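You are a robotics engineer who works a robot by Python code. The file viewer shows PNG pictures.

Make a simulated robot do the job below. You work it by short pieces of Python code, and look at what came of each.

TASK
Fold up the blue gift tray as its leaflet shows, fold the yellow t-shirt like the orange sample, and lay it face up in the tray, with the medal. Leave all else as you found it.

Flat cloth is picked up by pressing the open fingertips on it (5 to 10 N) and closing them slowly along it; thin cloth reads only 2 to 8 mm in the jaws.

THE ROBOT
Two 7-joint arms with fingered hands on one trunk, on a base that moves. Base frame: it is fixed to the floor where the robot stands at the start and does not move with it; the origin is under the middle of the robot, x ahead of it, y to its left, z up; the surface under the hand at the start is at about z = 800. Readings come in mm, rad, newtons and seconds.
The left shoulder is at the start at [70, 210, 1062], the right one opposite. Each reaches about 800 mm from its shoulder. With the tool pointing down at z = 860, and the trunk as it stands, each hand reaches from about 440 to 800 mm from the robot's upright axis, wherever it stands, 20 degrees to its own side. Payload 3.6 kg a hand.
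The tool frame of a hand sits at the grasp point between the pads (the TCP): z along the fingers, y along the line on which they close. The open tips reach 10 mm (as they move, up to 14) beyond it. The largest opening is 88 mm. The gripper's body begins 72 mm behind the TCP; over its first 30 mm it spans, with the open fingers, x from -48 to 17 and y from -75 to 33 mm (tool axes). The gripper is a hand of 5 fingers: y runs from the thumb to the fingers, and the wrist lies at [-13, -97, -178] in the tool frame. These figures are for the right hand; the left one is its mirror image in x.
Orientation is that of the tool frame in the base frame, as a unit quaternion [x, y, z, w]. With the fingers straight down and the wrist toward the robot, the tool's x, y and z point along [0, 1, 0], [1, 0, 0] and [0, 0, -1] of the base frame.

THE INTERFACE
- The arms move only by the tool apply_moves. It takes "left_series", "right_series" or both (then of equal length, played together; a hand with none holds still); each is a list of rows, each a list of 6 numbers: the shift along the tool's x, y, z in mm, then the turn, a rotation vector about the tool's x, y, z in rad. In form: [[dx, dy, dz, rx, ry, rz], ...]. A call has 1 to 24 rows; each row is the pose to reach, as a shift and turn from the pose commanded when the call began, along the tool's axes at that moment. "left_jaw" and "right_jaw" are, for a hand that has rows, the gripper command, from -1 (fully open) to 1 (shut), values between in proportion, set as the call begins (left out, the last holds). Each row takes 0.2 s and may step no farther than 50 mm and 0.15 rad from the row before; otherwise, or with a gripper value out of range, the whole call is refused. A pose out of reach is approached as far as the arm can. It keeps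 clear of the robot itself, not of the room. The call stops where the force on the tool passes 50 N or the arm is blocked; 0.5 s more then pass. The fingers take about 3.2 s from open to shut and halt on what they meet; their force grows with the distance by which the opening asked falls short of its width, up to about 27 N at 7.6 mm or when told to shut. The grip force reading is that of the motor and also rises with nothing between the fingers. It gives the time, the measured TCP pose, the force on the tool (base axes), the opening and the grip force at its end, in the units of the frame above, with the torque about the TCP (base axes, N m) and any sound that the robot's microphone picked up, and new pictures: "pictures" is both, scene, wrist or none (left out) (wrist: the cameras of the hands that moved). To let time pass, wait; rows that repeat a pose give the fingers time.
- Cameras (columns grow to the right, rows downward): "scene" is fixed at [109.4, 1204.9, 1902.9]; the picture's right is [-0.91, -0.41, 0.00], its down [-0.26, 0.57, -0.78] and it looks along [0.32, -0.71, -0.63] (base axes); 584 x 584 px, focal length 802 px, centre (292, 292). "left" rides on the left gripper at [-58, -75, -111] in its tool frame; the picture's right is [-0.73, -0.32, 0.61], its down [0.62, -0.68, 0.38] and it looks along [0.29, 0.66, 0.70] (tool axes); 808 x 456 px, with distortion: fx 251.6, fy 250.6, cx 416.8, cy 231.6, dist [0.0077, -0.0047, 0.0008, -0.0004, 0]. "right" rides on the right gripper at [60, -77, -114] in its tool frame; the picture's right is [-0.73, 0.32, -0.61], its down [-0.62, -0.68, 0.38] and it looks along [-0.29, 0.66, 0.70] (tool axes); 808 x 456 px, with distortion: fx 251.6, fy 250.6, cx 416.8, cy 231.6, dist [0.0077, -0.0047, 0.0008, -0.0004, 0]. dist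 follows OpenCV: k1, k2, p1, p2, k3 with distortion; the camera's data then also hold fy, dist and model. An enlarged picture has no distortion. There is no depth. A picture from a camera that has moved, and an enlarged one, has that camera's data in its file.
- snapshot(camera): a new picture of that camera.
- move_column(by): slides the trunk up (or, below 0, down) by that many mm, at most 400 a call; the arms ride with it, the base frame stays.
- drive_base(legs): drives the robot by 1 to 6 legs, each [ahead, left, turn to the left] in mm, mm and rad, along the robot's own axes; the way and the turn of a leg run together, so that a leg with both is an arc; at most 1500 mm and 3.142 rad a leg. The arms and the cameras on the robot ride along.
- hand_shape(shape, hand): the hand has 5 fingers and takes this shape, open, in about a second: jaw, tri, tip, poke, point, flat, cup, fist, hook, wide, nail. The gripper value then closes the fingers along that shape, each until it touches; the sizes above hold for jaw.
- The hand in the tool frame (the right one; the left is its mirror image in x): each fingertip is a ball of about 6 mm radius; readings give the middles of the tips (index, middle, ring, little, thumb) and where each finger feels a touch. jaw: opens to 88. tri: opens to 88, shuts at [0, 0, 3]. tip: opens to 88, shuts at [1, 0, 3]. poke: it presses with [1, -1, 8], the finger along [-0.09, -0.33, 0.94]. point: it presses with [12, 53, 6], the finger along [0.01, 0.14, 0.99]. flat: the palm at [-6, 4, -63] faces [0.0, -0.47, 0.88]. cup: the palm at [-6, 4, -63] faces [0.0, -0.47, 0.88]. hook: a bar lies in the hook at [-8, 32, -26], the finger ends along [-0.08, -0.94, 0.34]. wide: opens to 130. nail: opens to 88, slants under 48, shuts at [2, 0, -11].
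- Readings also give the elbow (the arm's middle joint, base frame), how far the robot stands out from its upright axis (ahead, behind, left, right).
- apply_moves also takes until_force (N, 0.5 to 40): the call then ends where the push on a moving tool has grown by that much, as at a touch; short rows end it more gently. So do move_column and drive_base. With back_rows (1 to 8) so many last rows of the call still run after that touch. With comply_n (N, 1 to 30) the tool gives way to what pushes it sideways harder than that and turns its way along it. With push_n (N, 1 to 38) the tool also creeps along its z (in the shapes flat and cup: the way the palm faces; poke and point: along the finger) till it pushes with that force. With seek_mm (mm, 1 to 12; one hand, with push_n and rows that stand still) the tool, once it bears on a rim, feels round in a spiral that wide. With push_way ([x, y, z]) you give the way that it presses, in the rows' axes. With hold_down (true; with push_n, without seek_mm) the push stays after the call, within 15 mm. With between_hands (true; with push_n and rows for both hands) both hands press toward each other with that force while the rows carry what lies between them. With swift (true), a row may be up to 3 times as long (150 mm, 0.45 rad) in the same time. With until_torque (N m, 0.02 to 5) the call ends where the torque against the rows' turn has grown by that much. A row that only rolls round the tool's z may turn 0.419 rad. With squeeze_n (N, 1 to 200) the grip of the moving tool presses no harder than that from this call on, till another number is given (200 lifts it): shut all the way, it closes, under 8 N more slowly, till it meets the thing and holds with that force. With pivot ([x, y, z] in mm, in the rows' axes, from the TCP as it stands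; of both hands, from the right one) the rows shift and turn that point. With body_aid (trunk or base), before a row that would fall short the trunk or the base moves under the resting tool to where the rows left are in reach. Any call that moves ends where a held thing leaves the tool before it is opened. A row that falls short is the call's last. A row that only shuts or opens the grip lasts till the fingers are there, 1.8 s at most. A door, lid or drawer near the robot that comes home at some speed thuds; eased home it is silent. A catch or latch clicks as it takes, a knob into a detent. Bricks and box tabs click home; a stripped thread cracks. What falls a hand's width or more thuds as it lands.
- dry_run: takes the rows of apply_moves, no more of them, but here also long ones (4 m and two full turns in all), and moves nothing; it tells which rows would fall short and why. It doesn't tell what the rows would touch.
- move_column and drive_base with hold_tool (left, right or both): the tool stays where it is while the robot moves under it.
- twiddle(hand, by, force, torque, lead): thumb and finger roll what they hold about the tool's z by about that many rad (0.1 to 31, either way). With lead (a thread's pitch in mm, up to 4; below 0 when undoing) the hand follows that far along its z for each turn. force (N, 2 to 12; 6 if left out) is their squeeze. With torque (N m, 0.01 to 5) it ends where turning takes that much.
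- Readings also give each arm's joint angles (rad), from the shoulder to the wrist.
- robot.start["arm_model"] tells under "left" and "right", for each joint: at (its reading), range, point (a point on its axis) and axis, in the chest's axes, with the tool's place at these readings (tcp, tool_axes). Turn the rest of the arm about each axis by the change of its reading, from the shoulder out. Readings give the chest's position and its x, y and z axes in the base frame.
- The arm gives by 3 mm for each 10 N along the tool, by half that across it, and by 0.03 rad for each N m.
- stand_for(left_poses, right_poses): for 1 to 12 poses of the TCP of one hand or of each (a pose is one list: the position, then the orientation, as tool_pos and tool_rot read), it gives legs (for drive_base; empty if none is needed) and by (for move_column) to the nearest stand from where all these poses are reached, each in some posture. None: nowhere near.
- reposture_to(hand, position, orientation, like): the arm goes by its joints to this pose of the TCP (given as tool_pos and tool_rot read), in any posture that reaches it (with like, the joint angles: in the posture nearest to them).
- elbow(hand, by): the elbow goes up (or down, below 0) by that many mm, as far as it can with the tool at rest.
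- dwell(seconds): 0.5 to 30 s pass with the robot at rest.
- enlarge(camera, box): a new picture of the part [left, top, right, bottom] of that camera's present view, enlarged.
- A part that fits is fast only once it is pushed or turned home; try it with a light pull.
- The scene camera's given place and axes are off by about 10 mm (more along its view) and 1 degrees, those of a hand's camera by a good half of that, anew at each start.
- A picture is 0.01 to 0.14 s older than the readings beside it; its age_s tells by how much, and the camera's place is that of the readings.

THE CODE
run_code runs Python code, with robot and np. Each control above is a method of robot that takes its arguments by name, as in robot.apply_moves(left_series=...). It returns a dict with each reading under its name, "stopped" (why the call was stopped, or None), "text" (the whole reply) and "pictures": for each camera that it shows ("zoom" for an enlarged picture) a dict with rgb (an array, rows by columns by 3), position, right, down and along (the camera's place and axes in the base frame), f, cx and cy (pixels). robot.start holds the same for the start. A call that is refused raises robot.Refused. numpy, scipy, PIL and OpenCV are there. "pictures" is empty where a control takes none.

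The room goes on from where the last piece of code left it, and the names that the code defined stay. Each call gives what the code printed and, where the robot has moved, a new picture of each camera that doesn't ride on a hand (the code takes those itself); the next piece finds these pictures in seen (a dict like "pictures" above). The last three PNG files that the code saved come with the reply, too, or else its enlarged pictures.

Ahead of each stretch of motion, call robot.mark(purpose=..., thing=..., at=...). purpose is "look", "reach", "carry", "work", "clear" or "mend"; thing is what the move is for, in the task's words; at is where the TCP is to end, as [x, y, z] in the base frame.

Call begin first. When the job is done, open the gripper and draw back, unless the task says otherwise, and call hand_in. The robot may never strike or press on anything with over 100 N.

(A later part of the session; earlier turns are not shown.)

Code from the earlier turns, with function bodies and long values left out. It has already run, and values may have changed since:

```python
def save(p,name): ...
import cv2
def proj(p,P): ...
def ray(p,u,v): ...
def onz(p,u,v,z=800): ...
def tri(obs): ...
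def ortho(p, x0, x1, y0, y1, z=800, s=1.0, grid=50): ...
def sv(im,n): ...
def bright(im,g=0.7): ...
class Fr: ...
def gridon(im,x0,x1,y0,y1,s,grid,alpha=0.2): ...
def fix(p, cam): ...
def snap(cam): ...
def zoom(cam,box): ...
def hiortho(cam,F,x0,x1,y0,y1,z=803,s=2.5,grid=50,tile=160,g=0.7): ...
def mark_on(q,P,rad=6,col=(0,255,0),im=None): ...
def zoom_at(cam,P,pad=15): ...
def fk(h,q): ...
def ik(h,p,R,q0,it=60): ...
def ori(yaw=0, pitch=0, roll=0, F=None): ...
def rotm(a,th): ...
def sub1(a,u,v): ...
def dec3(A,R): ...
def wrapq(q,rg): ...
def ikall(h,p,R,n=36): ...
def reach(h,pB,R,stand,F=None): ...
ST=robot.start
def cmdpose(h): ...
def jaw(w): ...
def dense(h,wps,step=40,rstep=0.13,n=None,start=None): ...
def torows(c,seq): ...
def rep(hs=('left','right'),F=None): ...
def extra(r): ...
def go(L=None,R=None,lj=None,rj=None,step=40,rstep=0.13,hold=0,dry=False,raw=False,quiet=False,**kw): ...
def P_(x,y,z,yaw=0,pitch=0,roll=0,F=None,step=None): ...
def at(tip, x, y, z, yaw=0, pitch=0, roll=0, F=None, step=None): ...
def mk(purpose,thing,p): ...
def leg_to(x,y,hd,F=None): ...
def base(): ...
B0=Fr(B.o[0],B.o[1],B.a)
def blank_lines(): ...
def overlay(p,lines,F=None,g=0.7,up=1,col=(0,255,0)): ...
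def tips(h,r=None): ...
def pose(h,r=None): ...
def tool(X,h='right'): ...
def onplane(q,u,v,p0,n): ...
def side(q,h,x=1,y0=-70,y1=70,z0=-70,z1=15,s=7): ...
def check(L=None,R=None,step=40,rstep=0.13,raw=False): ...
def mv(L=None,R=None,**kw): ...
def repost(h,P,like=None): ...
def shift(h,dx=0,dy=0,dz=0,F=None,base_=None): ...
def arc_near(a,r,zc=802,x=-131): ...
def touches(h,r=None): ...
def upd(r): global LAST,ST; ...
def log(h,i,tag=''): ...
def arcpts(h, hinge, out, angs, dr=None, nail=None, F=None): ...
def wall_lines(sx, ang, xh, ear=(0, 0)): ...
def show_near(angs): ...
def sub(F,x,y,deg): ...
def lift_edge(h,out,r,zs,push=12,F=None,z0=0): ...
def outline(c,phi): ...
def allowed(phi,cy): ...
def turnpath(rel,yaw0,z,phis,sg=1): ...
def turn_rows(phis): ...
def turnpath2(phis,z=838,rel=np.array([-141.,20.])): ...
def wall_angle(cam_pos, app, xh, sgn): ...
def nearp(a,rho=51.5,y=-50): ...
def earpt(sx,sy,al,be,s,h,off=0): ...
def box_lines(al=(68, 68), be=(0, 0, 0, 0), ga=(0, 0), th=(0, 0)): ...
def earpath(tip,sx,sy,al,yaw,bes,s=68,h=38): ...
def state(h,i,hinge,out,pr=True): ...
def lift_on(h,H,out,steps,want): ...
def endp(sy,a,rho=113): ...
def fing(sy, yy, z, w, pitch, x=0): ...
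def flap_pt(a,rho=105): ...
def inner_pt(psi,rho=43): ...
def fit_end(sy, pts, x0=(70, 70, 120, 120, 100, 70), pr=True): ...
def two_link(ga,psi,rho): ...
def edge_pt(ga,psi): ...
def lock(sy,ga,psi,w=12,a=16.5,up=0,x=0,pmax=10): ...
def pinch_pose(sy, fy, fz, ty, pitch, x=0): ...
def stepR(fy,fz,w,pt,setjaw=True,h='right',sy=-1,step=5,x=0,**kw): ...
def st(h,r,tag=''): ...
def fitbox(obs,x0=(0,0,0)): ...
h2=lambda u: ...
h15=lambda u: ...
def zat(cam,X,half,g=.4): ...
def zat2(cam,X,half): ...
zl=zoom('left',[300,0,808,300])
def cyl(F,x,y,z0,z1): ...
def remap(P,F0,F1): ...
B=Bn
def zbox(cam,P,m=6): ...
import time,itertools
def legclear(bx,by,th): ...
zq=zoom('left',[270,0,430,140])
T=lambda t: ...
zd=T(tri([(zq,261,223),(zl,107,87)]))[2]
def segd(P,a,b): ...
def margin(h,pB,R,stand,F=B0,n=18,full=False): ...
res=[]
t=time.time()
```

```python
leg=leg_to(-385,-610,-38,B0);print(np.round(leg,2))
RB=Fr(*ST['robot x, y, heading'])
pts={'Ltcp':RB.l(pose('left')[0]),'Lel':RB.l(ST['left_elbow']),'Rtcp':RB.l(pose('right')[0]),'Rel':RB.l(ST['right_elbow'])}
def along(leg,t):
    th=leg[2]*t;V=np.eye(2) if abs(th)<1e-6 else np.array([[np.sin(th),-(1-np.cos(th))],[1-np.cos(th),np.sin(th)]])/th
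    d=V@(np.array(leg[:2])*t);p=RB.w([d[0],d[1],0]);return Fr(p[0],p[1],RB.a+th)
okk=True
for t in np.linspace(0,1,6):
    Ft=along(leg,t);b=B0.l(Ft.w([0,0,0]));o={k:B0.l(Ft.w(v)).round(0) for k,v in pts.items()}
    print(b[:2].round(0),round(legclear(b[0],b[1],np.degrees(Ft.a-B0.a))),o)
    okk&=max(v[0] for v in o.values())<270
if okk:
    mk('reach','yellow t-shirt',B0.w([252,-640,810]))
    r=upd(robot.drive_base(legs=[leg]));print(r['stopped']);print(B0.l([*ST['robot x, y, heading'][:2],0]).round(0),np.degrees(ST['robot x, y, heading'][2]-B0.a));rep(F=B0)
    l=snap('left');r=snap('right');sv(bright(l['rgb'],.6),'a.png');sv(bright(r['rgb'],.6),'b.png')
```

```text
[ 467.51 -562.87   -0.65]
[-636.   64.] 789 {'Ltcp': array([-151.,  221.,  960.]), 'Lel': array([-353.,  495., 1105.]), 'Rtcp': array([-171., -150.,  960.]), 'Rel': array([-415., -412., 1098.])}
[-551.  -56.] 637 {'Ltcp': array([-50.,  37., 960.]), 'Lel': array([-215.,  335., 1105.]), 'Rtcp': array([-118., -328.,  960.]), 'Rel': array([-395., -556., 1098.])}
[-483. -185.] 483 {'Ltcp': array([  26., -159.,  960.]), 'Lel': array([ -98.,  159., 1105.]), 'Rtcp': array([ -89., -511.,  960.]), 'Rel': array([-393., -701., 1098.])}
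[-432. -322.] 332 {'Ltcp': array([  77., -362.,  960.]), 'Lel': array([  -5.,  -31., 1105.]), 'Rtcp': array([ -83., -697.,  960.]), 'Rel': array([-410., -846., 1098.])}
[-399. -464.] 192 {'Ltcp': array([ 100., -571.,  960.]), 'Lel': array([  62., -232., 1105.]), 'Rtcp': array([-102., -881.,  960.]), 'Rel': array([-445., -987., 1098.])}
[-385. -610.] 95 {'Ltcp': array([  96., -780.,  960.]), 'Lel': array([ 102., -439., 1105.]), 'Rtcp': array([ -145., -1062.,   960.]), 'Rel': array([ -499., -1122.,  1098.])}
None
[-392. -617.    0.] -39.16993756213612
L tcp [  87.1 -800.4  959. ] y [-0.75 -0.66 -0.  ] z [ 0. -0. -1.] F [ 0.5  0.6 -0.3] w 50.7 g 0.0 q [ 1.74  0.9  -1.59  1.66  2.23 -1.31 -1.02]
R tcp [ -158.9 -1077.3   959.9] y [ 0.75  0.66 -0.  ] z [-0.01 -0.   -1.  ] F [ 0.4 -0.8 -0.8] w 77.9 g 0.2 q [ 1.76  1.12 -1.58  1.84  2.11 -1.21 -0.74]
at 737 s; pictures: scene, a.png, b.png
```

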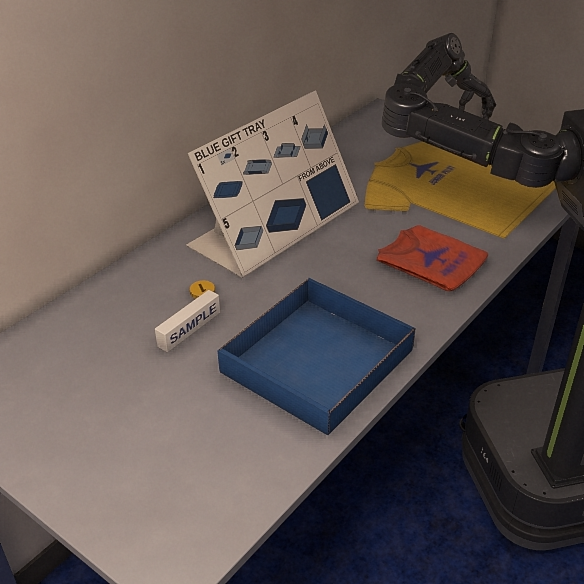

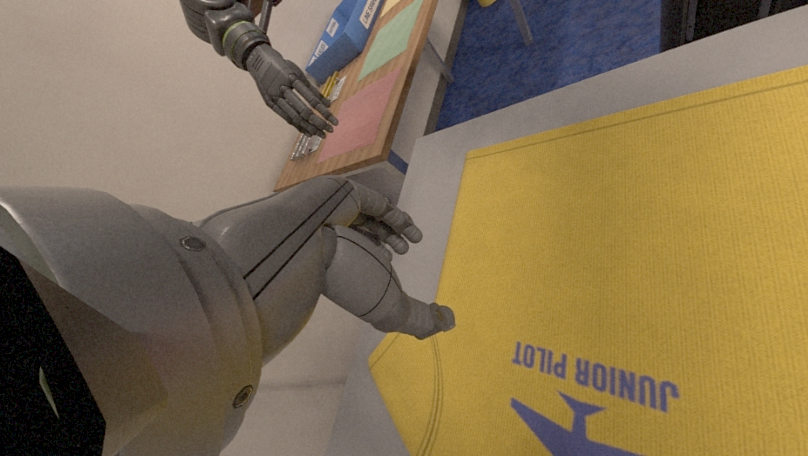

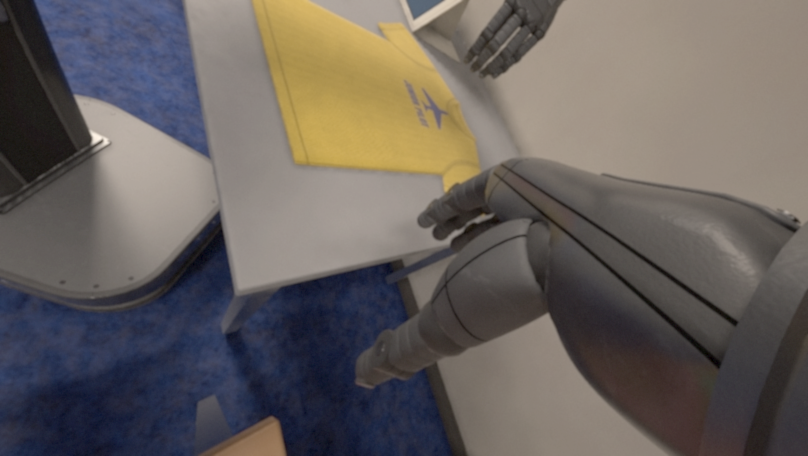

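```python
sv(hiortho('left',B0,-170,330,-1010,-540,z=804,s=1.8,tile=170),'a.png')
sv(hiortho('right',B0,-170,330,-1010,-440,z=804,s=1.6,tile=200),'b.png')
sv(hiortho('scene',B0,-170,330,-800,-280,z=818,s=1.8,tile=180),'c.png')
```

```text
at 737 s; pictures: a.png, b.png, c.png
```

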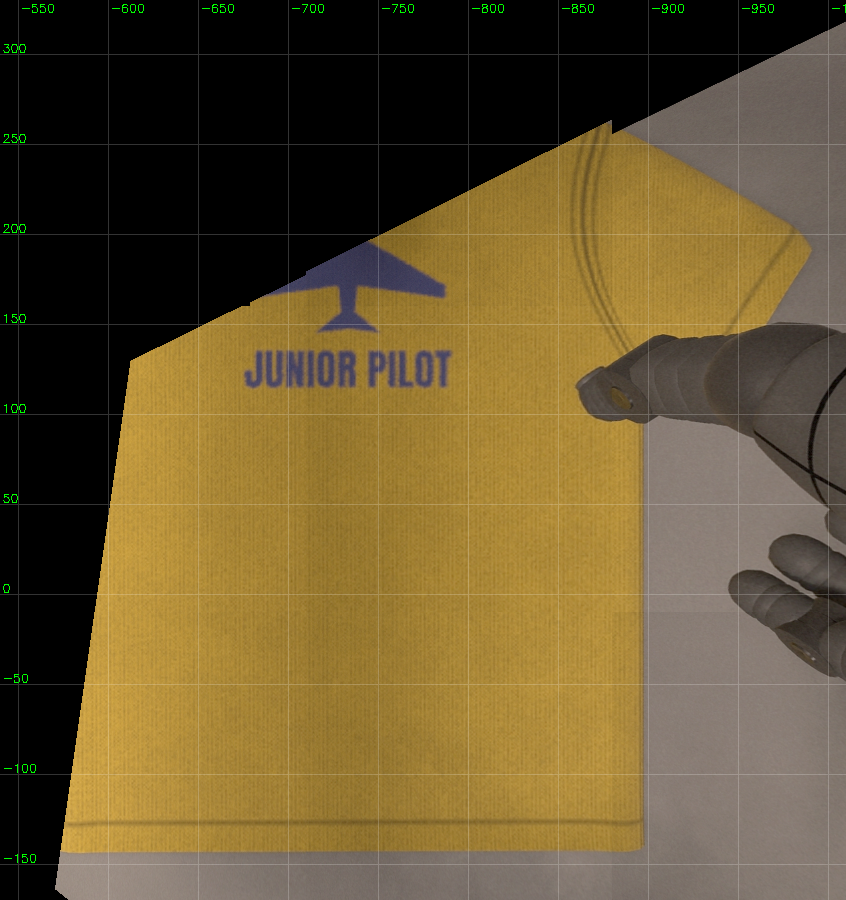

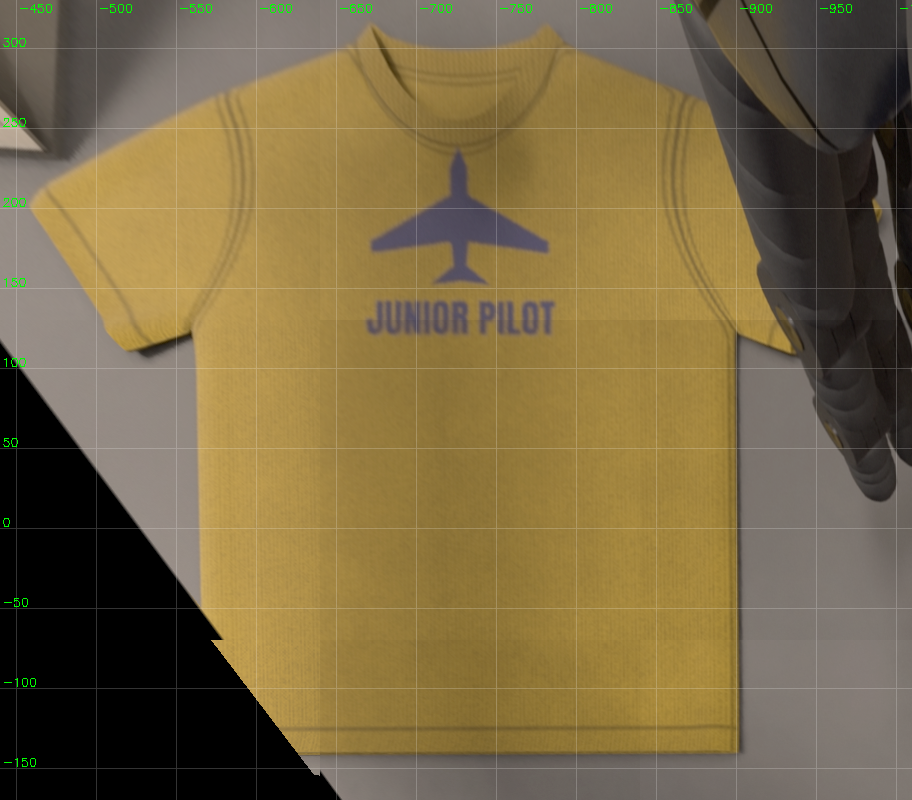

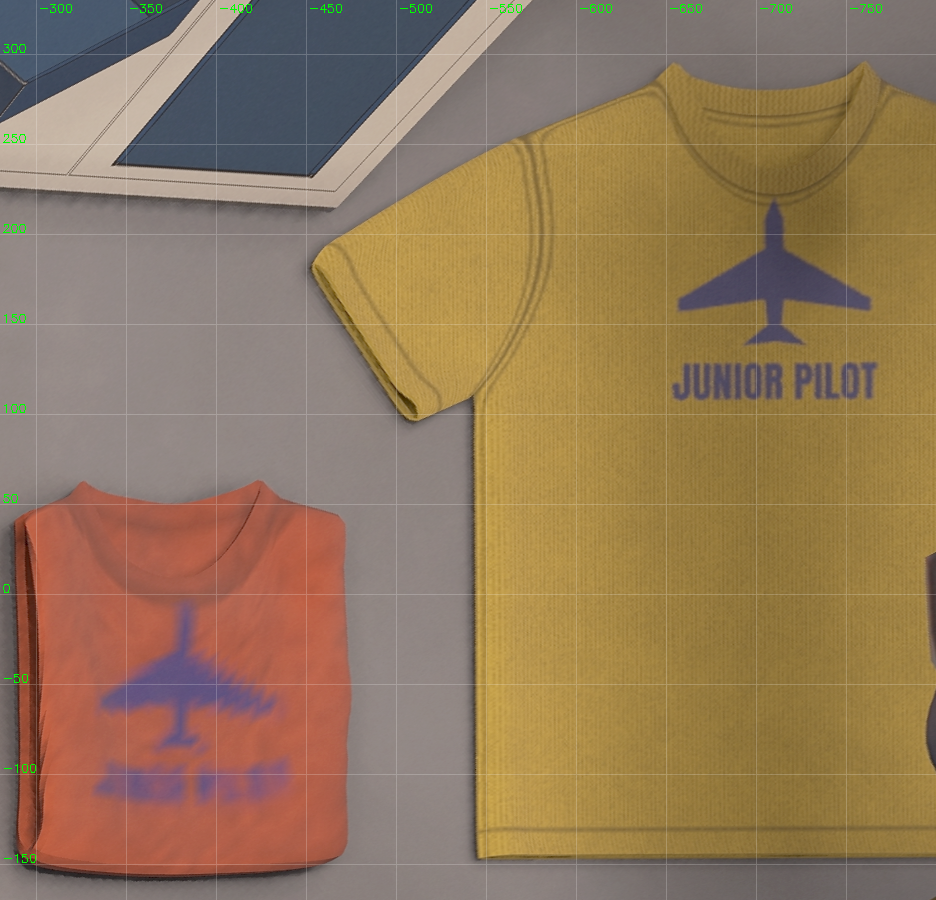

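```python
B_tray=B
def PL(y,z,x=250,yaw=-84,pitch=0,roll=0): return P_(x,y,z,yaw,pitch,roll,F=B0)
def PR(y,z,x=-124,yaw=90,pitch=0,roll=0): return P_(x,y,z,yaw,pitch,roll,F=B0)
def st2(tag=''):
    for h in ('left','right'):
        print(tag,h[0],'tcp',B0.l(pose(h)[0]).round(1),'w',ST[h+'_grip_width'],'g',ST[h+'_grip_force'],'F',(np.array(ST[h+'_ft_force'])@B0.R).round(1),touches(h))
    print(LAST['stopped'],[l for l in LAST['text'].split('\n') if 'heard' in l])
Lp=[PL(-660,880,x=235,yaw=-90),PL(-644,835),PL(-644,817)];Rp=[PR(-700,880,yaw=84),PR(-644,835),PR(-644,817)]
mk('reach','yellow t-shirt',Lp[-1])
print(check(L=Lp,R=Rp))
mv(L=Lp,R=Rp,lj=jaw(52),rj=jaw(52),step=35,quiet=True);st2()
l=snap('left');r=snap('right');sv(bright(l['rgb'],.6),'a.png');sv(bright(r['rgb'],.6),'b.png')
print(B0.l(tips('left')).round(0),B0.l(tips('right')).round(0))
```

```text
(True, 'every row is in reach')
 l tcp [ 250.5 -643.9  816.3] w 52.4 g 0.1 F [ 1.   0.5 -0.1] []
 r tcp [-123.2 -644.3  815.9] w 50.7 g 0.1 F [ 0.5 -0.5 -0.5] []
None []
[[ 249. -676.  813.]
 [ 263. -676.  813.]
 [ 277. -674.  816.]
 [ 288. -674.  826.]
 [ 247. -611.  814.]] [[-128. -613.  813.]
 [-114. -613.  813.]
 [-101. -611.  815.]
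 [ -87. -610.  826.]
 [-124. -676.  814.]]
at 741 s; pictures: scene, a.png, b.png
```

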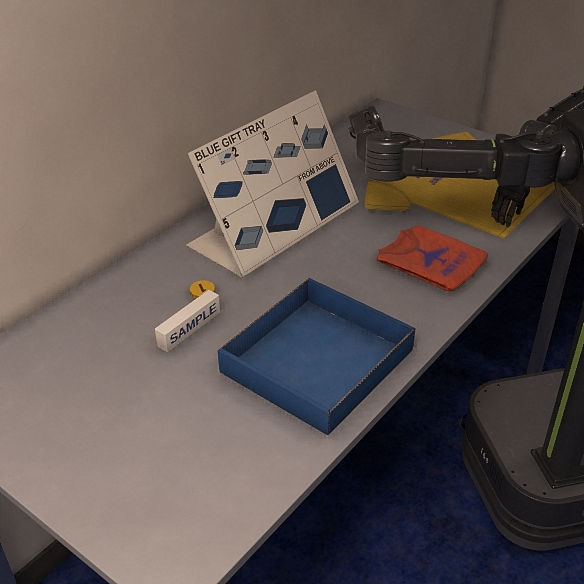

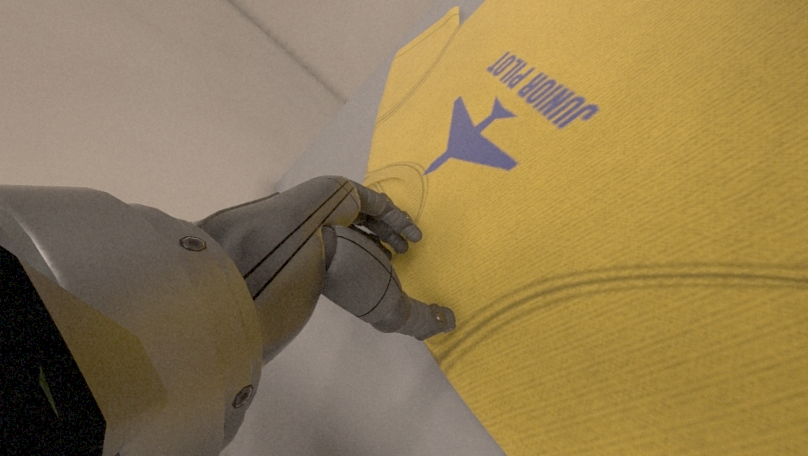

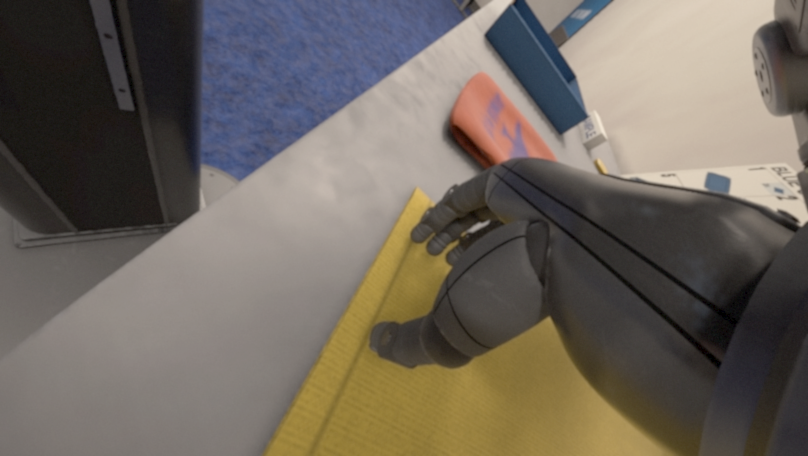

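```python
mk('work','yellow t-shirt',PL(-644,809))
r=go(L=[pose('left')]*4,R=[pose('right')]*4,raw=True,push_n=7,quiet=True);st2('press')
r=go(L=[cmdpose('left')]*12,R=[cmdpose('right')]*12,raw=True,push_n=7,lj=1,rj=1,quiet=True);st2('shut')
l=snap('left');r=snap('right');sv(bright(l['rgb'],.6),'a.png');sv(bright(r['rgb'],.6),'b.png')
z=zoom('scene',[470,170,570,250]);sv(bright(z['rgb'],.6),'c.png')
```

```text
press l tcp [ 250.7 -644.5  810.6] w 52.4 g 0.1 F [1.3 0.3 9.4] []
press r tcp [-123.  -644.   810.8] w 50.7 g 0.0 F [ 0.6 -1.   8.7] []
None []
shut l tcp [ 250.3 -644.6  811.5] w 0.0 g 27.2 F [0.6 1.8 6.8] []
shut r tcp [-123.1 -644.3  812.4] w 0.0 g 26.4 F [ 0.9 -1.2  7.1] []
None []
at 748 s; pictures: scene, a.png, b.png, c.png
```

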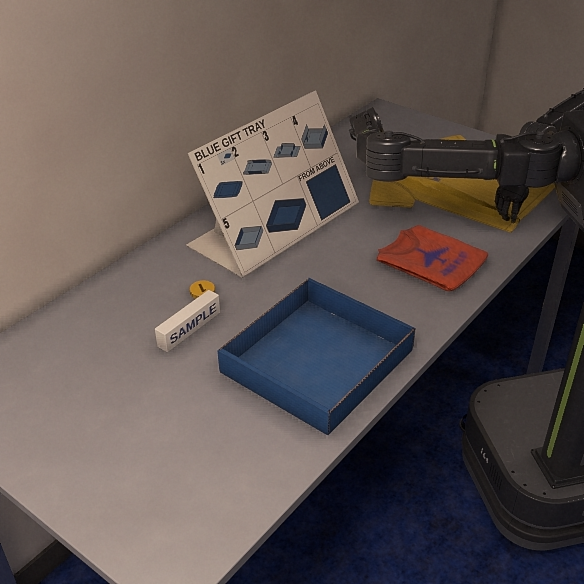

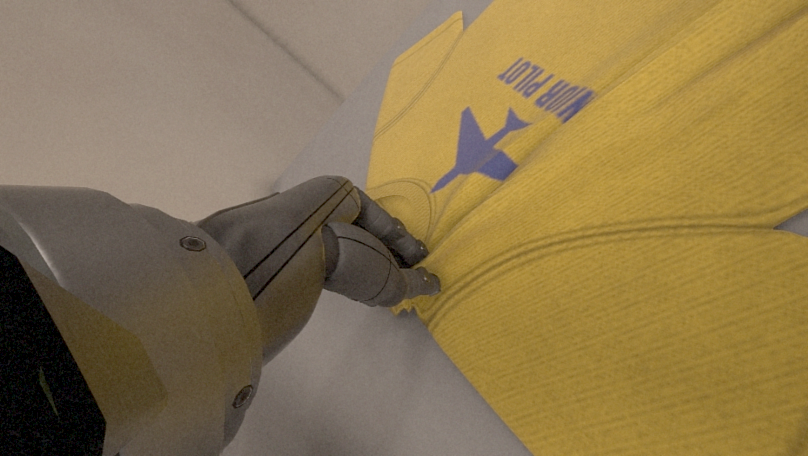

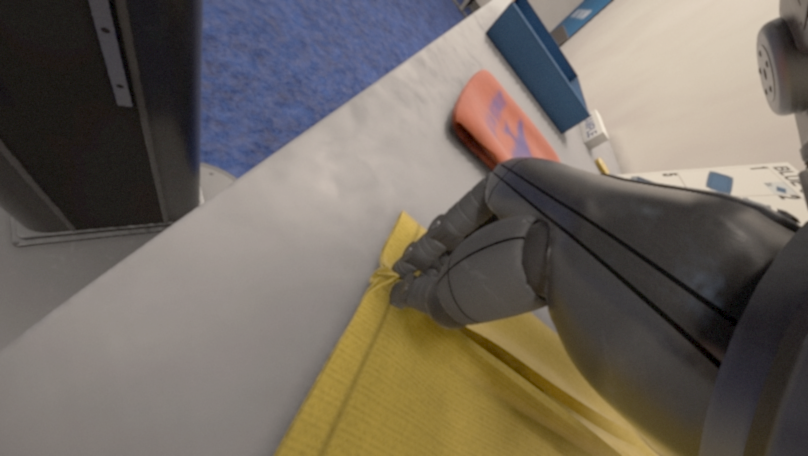

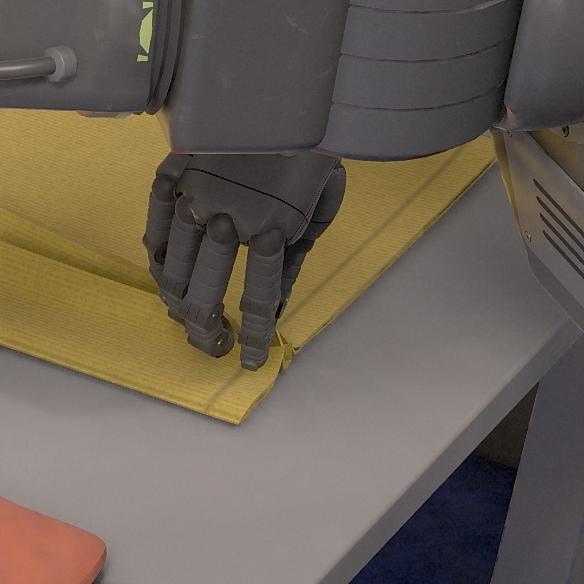

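```python
mk('work','yellow t-shirt',PL(-815,975))
print(check(L=[PL(-650,835),PL(-690,880),PL(-815,975)],R=[PR(-650,835),PR(-690,880),PR(-815,975)]))
r=go(L=[PL(-650,835),PL(-690,880)],R=[PR(-650,835),PR(-690,880)],step=14,quiet=True);st2('lift')
l=snap('left');r=snap('right');sv(bright(l['rgb'],.6),'a.png');sv(bright(r['rgb'],.6),'b.png')
z=zoom('scene',[450,140,570,250]);sv(bright(z['rgb'],.6),'c.png')
```

```text
(True, 'every row is in reach')
lift l tcp [ 250.2 -689.3  878.3] w 0.0 g 27.4 F [ 0.   0.  -0.9] []
lift r tcp [-124.3 -690.1  878.6] w 0.0 g 27.1 F [ 1.6 -0.4 -0.7] []
None []
at 750 s; pictures: scene, a.png, b.png, c.png
```

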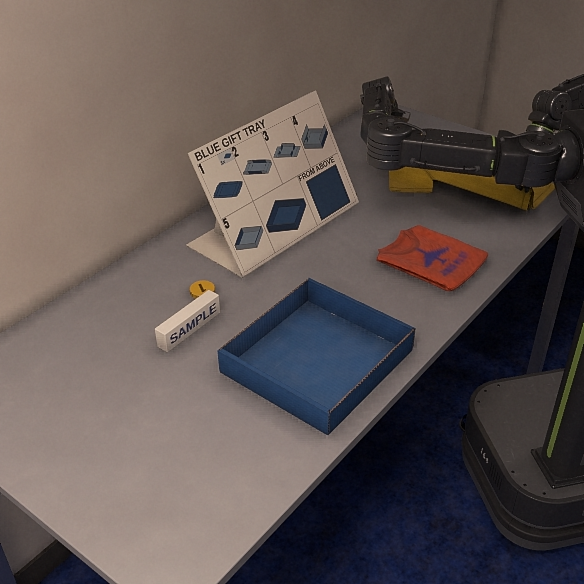

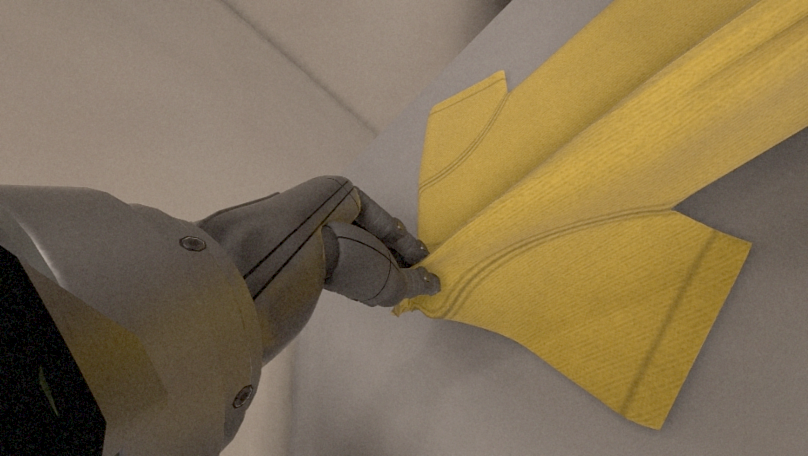

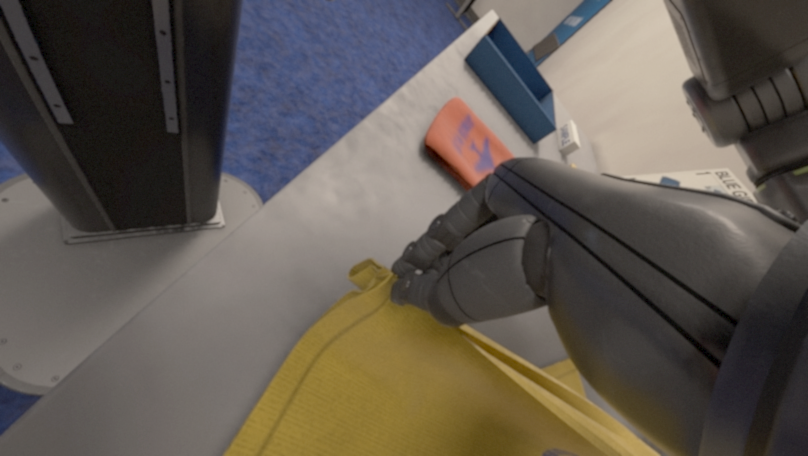

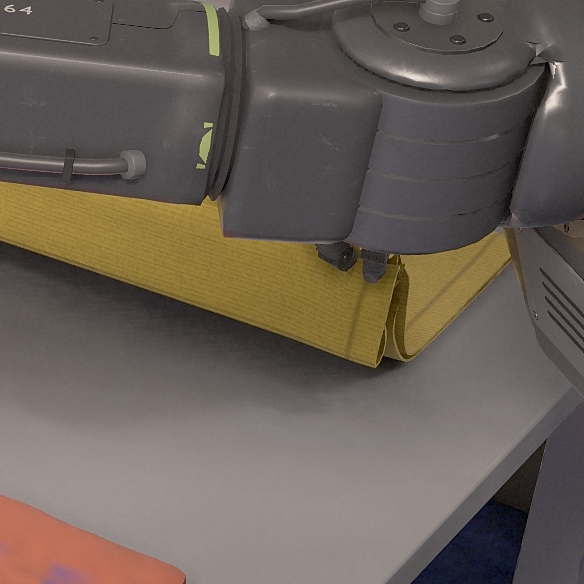

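```python
r=go(L=[PL(-805,972)],R=[PR(-805,972)],step=18,quiet=True);st2('lift')
l=snap('left');r=snap('right');sv(bright(l['rgb'],.6),'a.png');sv(bright(r['rgb'],.6),'b.png')
z=zoom('scene',[380,80,570,240]);sv(cv2.resize(bright(z['rgb'],.6),None,fx=1.5,fy=1.5),'c.png')
```

```text
lift l tcp [ 250.8 -805.9  972.2] w 0.0 g 26.9 F [-0.3  1.2 -0.6] []
lift r tcp [-123.4 -805.2  972.8] w 0.0 g 27.0 F [ 1.  -0.3 -0.7] []
None []
at 753 s; pictures: scene, a.png, b.png, c.png
```

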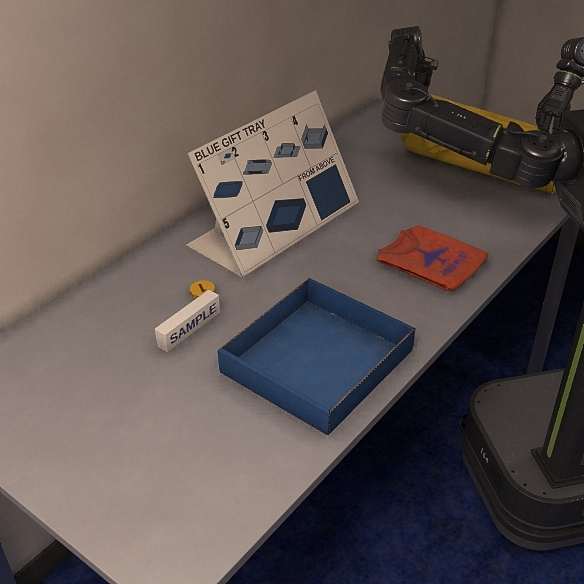

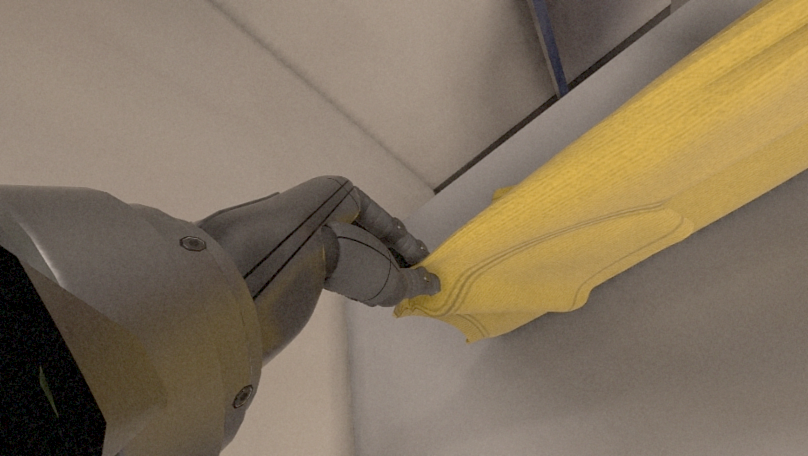

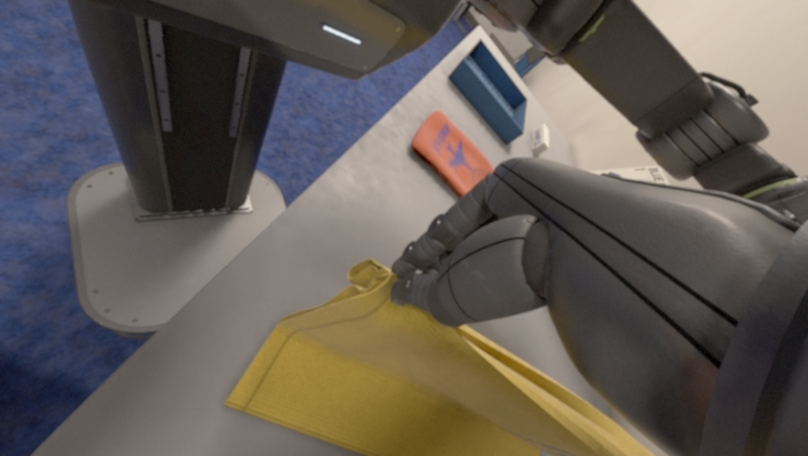

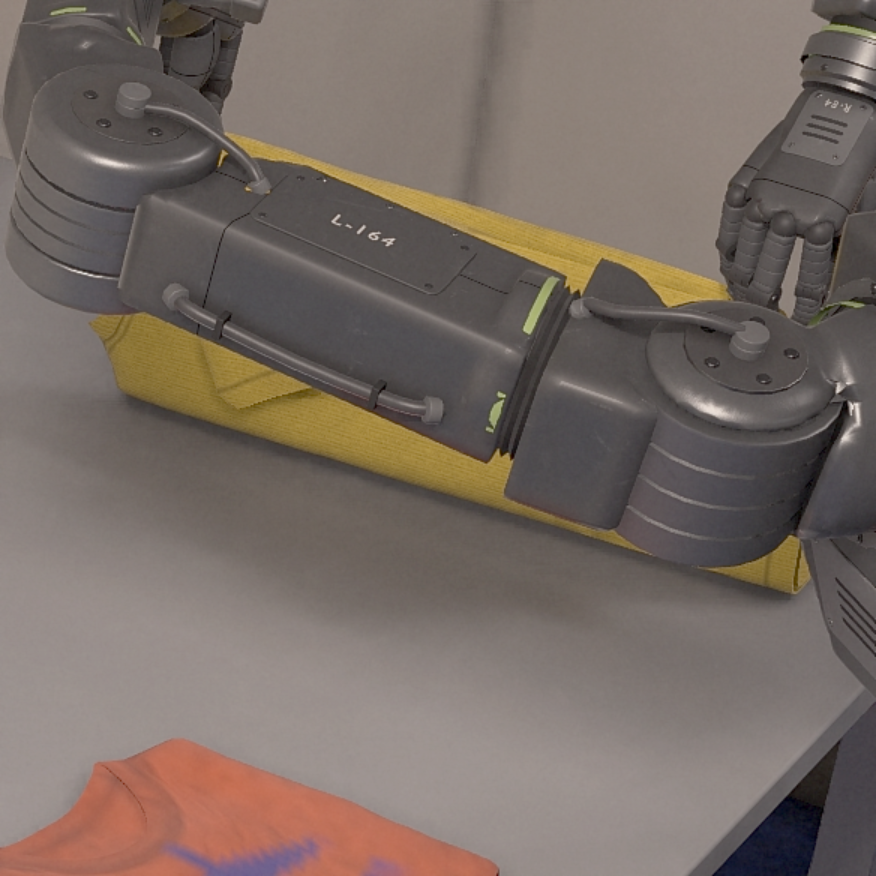

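```python
print('right hem corner',B0.l(onz(r,227,404,803)).round(0))
mk('work','yellow t-shirt',PL(-642,818))
r=go(L=[PL(-790,948),PL(-642,819)],R=[PR(-790,948),PR(-642,819)],step=14,quiet=True);st2('down')
l=snap('left');r=snap('right');sv(bright(l['rgb'],.6),'a.png');sv(bright(r['rgb'],.6),'b.png')
z=zoom('scene',[380,120,570,250]);sv(cv2.resize(bright(z['rgb'],.6),None,fx=1.5,fy=1.5),'c.png')
```

```text
right hem corner [-140. -885.  803.]
down l tcp [ 249.5 -642.1  818.8] w 0.0 g 27.0 F [-0.9 -0.5  0. ] []
down r tcp [-125.9 -642.3  819.1] w 0.0 g 26.9 F [ 1.6 -1.   1.7] []
None []
at 757 s; pictures: scene, a.png, b.png, c.png
```

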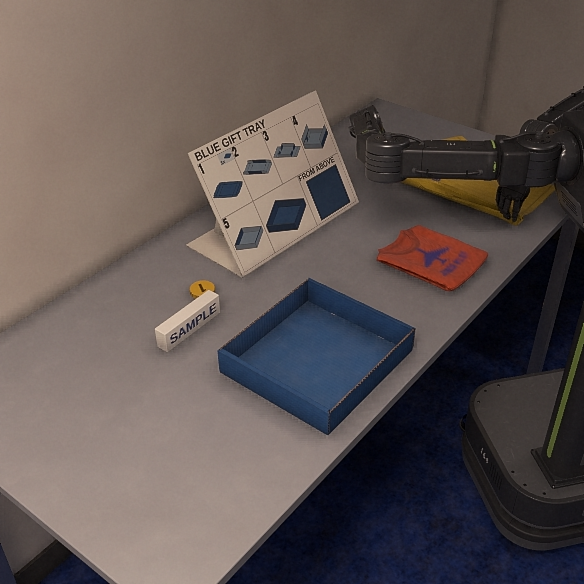

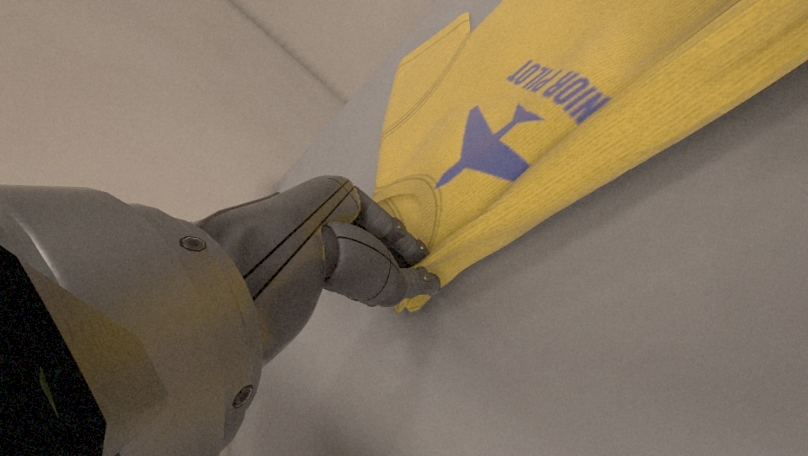

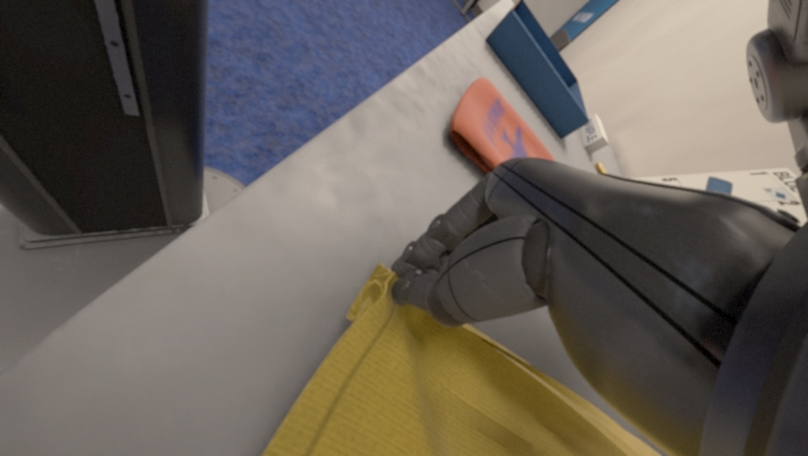

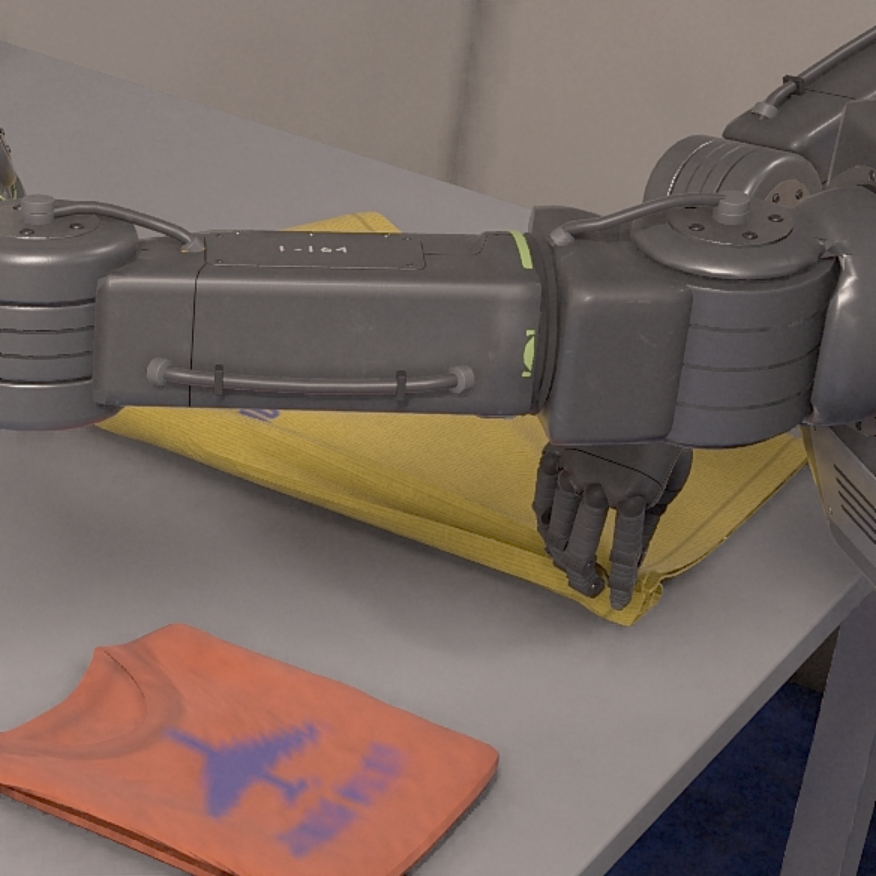

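```python
z=zoom('scene',[495,195,545,240]);sv(bright(z['rgb'],.6),'a.png')
zr=zoom('right',[300,230,470,370]);sv(bright(zr['rgb'],.6),'b.png')
zl=zoom('left',[360,230,540,340]);sv(bright(zl['rgb'],.6),'c.png')
```

```text
at 757 s; pictures: a.png, b.png, c.png
```

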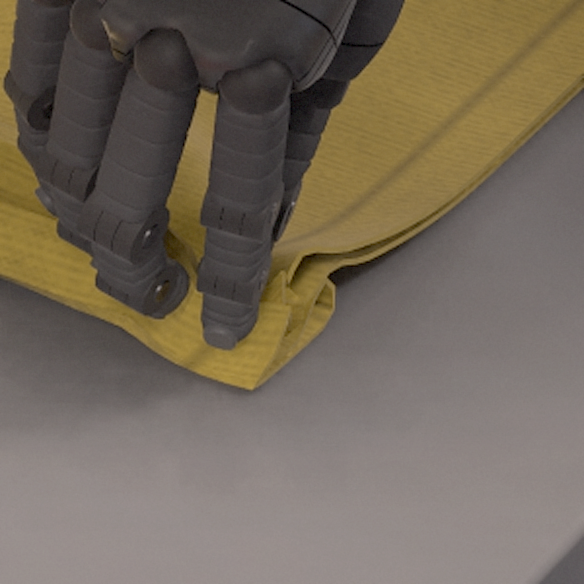

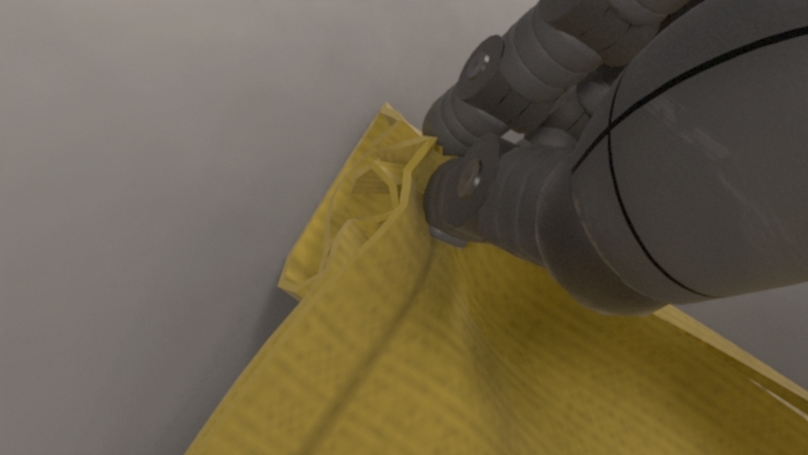

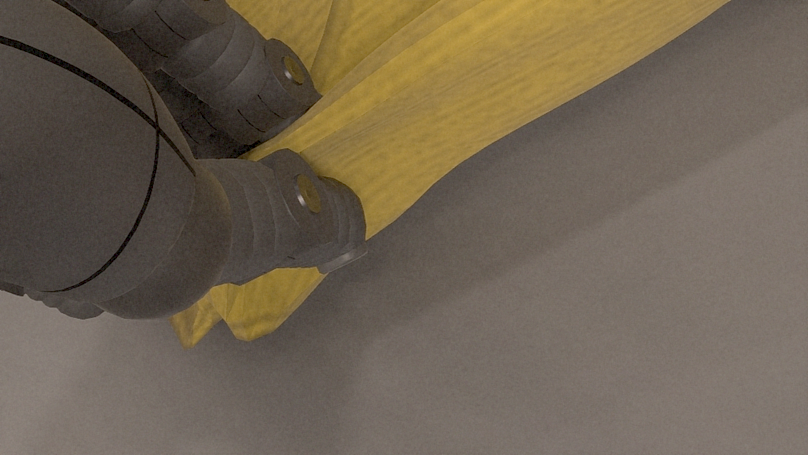

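```python
mk('clear','yellow t-shirt',PL(-760,900))
Lp=[PL(-641,819),PL(-639,820),PL(-636,821),PL(-633,823),PL(-631,827),PL(-630,835),PL(-632,850),PL(-645,870),PL(-675,885),PL(-710,890)]
Rp=[PR(-641,819),PR(-639,820),PR(-636,821),PR(-633,823),PR(-631,827),PR(-630,835),PR(-632,850),PR(-645,870),PR(-675,885),PR(-710,890)]
r=go(L=Lp,R=Rp,raw=True,lj=jaw(44),rj=jaw(44),quiet=True);st2('up')
l=snap('left');r=snap('right');sv(bright(l['rgb'],.6),'a.png');sv(bright(r['rgb'],.6),'b.png')
z=zoom('scene',[380,120,570,250]);sv(cv2.resize(bright(z['rgb'],.6),None,fx=1.5,fy=1.5),'c.png')
```

```text
up l tcp [ 250.5 -709.3  889.2] w 44.9 g 0.1 F [0.8 0.  0.2] []
up r tcp [-123.9 -710.5  890.2] w 43.9 g 0.0 F [ 0.5 -0.5  0. ] []
None []
at 760 s; pictures: scene, a.png, b.png, c.png
```

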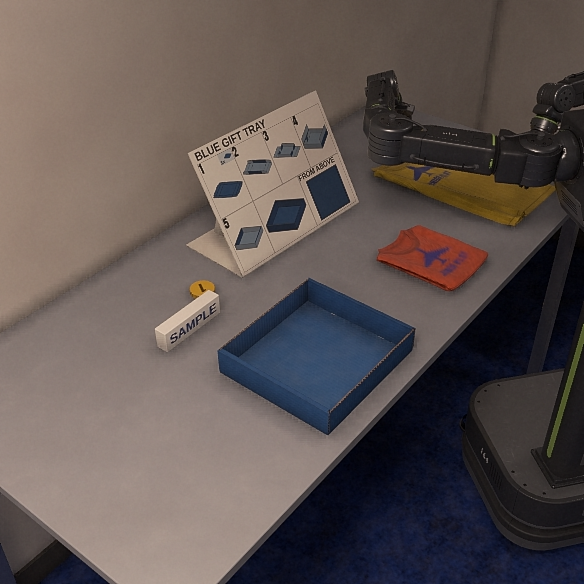

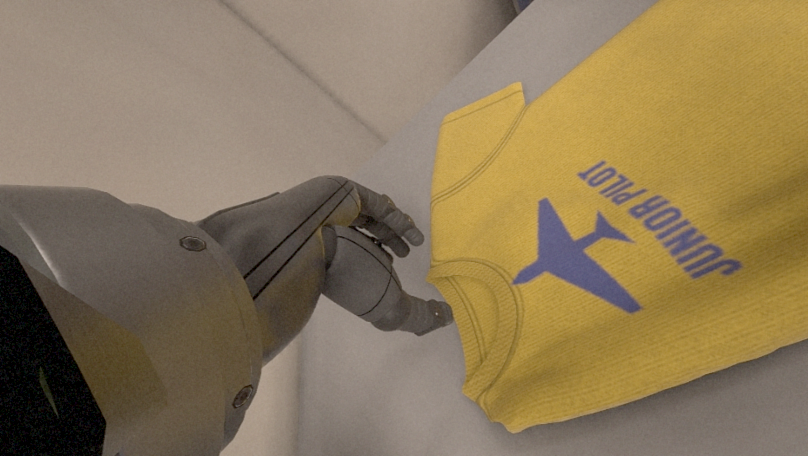

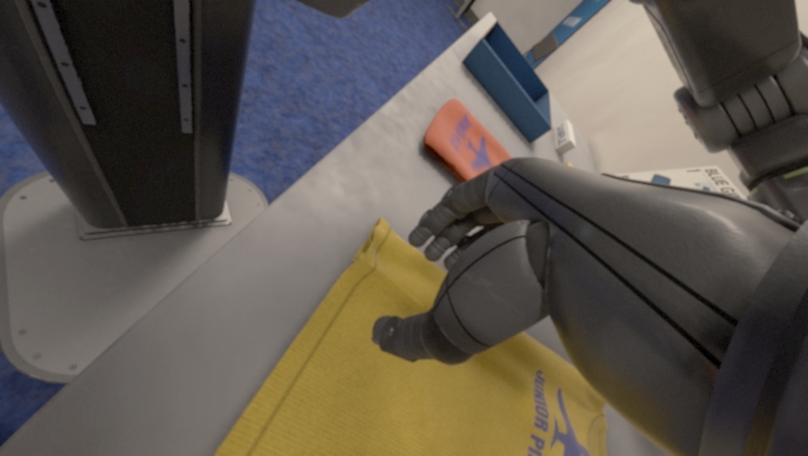

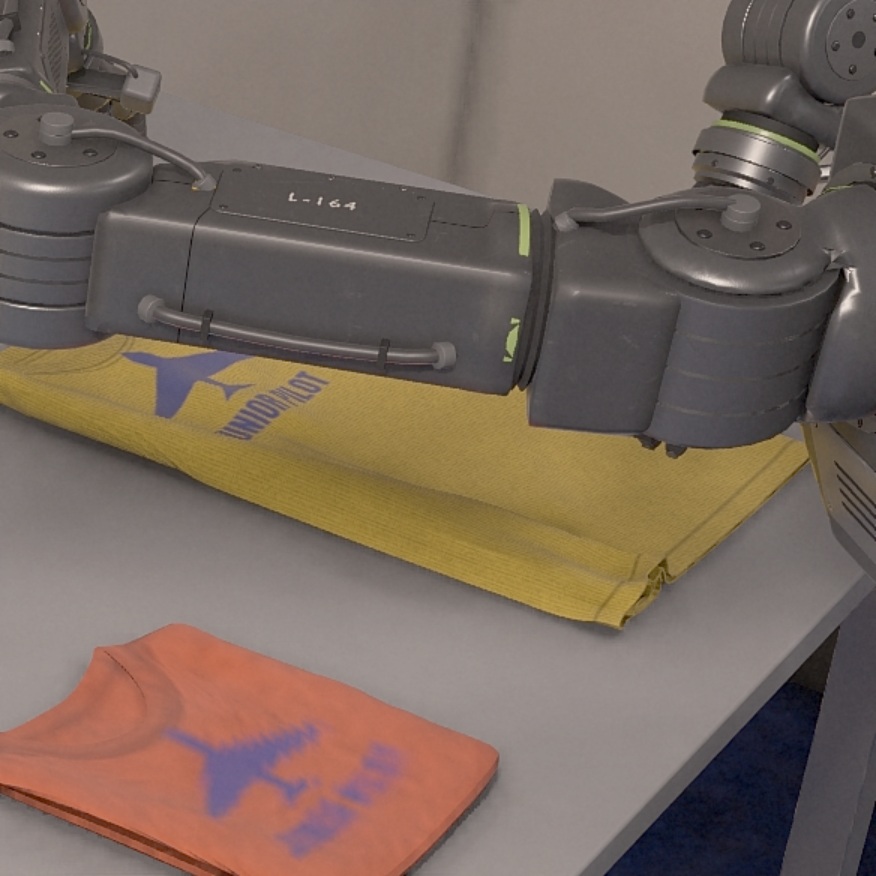

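```python
sv(hiortho('left',B0,-170,330,-1010,-580,z=808,s=1.8,tile=170),'a.png')
sv(hiortho('right',B0,-170,330,-930,-580,z=808,s=1.8,tile=170),'b.png')
z=zoom('scene',[495,195,545,240]);sv(bright(z['rgb'],.6),'c.png')
```

```text
at 760 s; pictures: a.png, b.png, c.png
```

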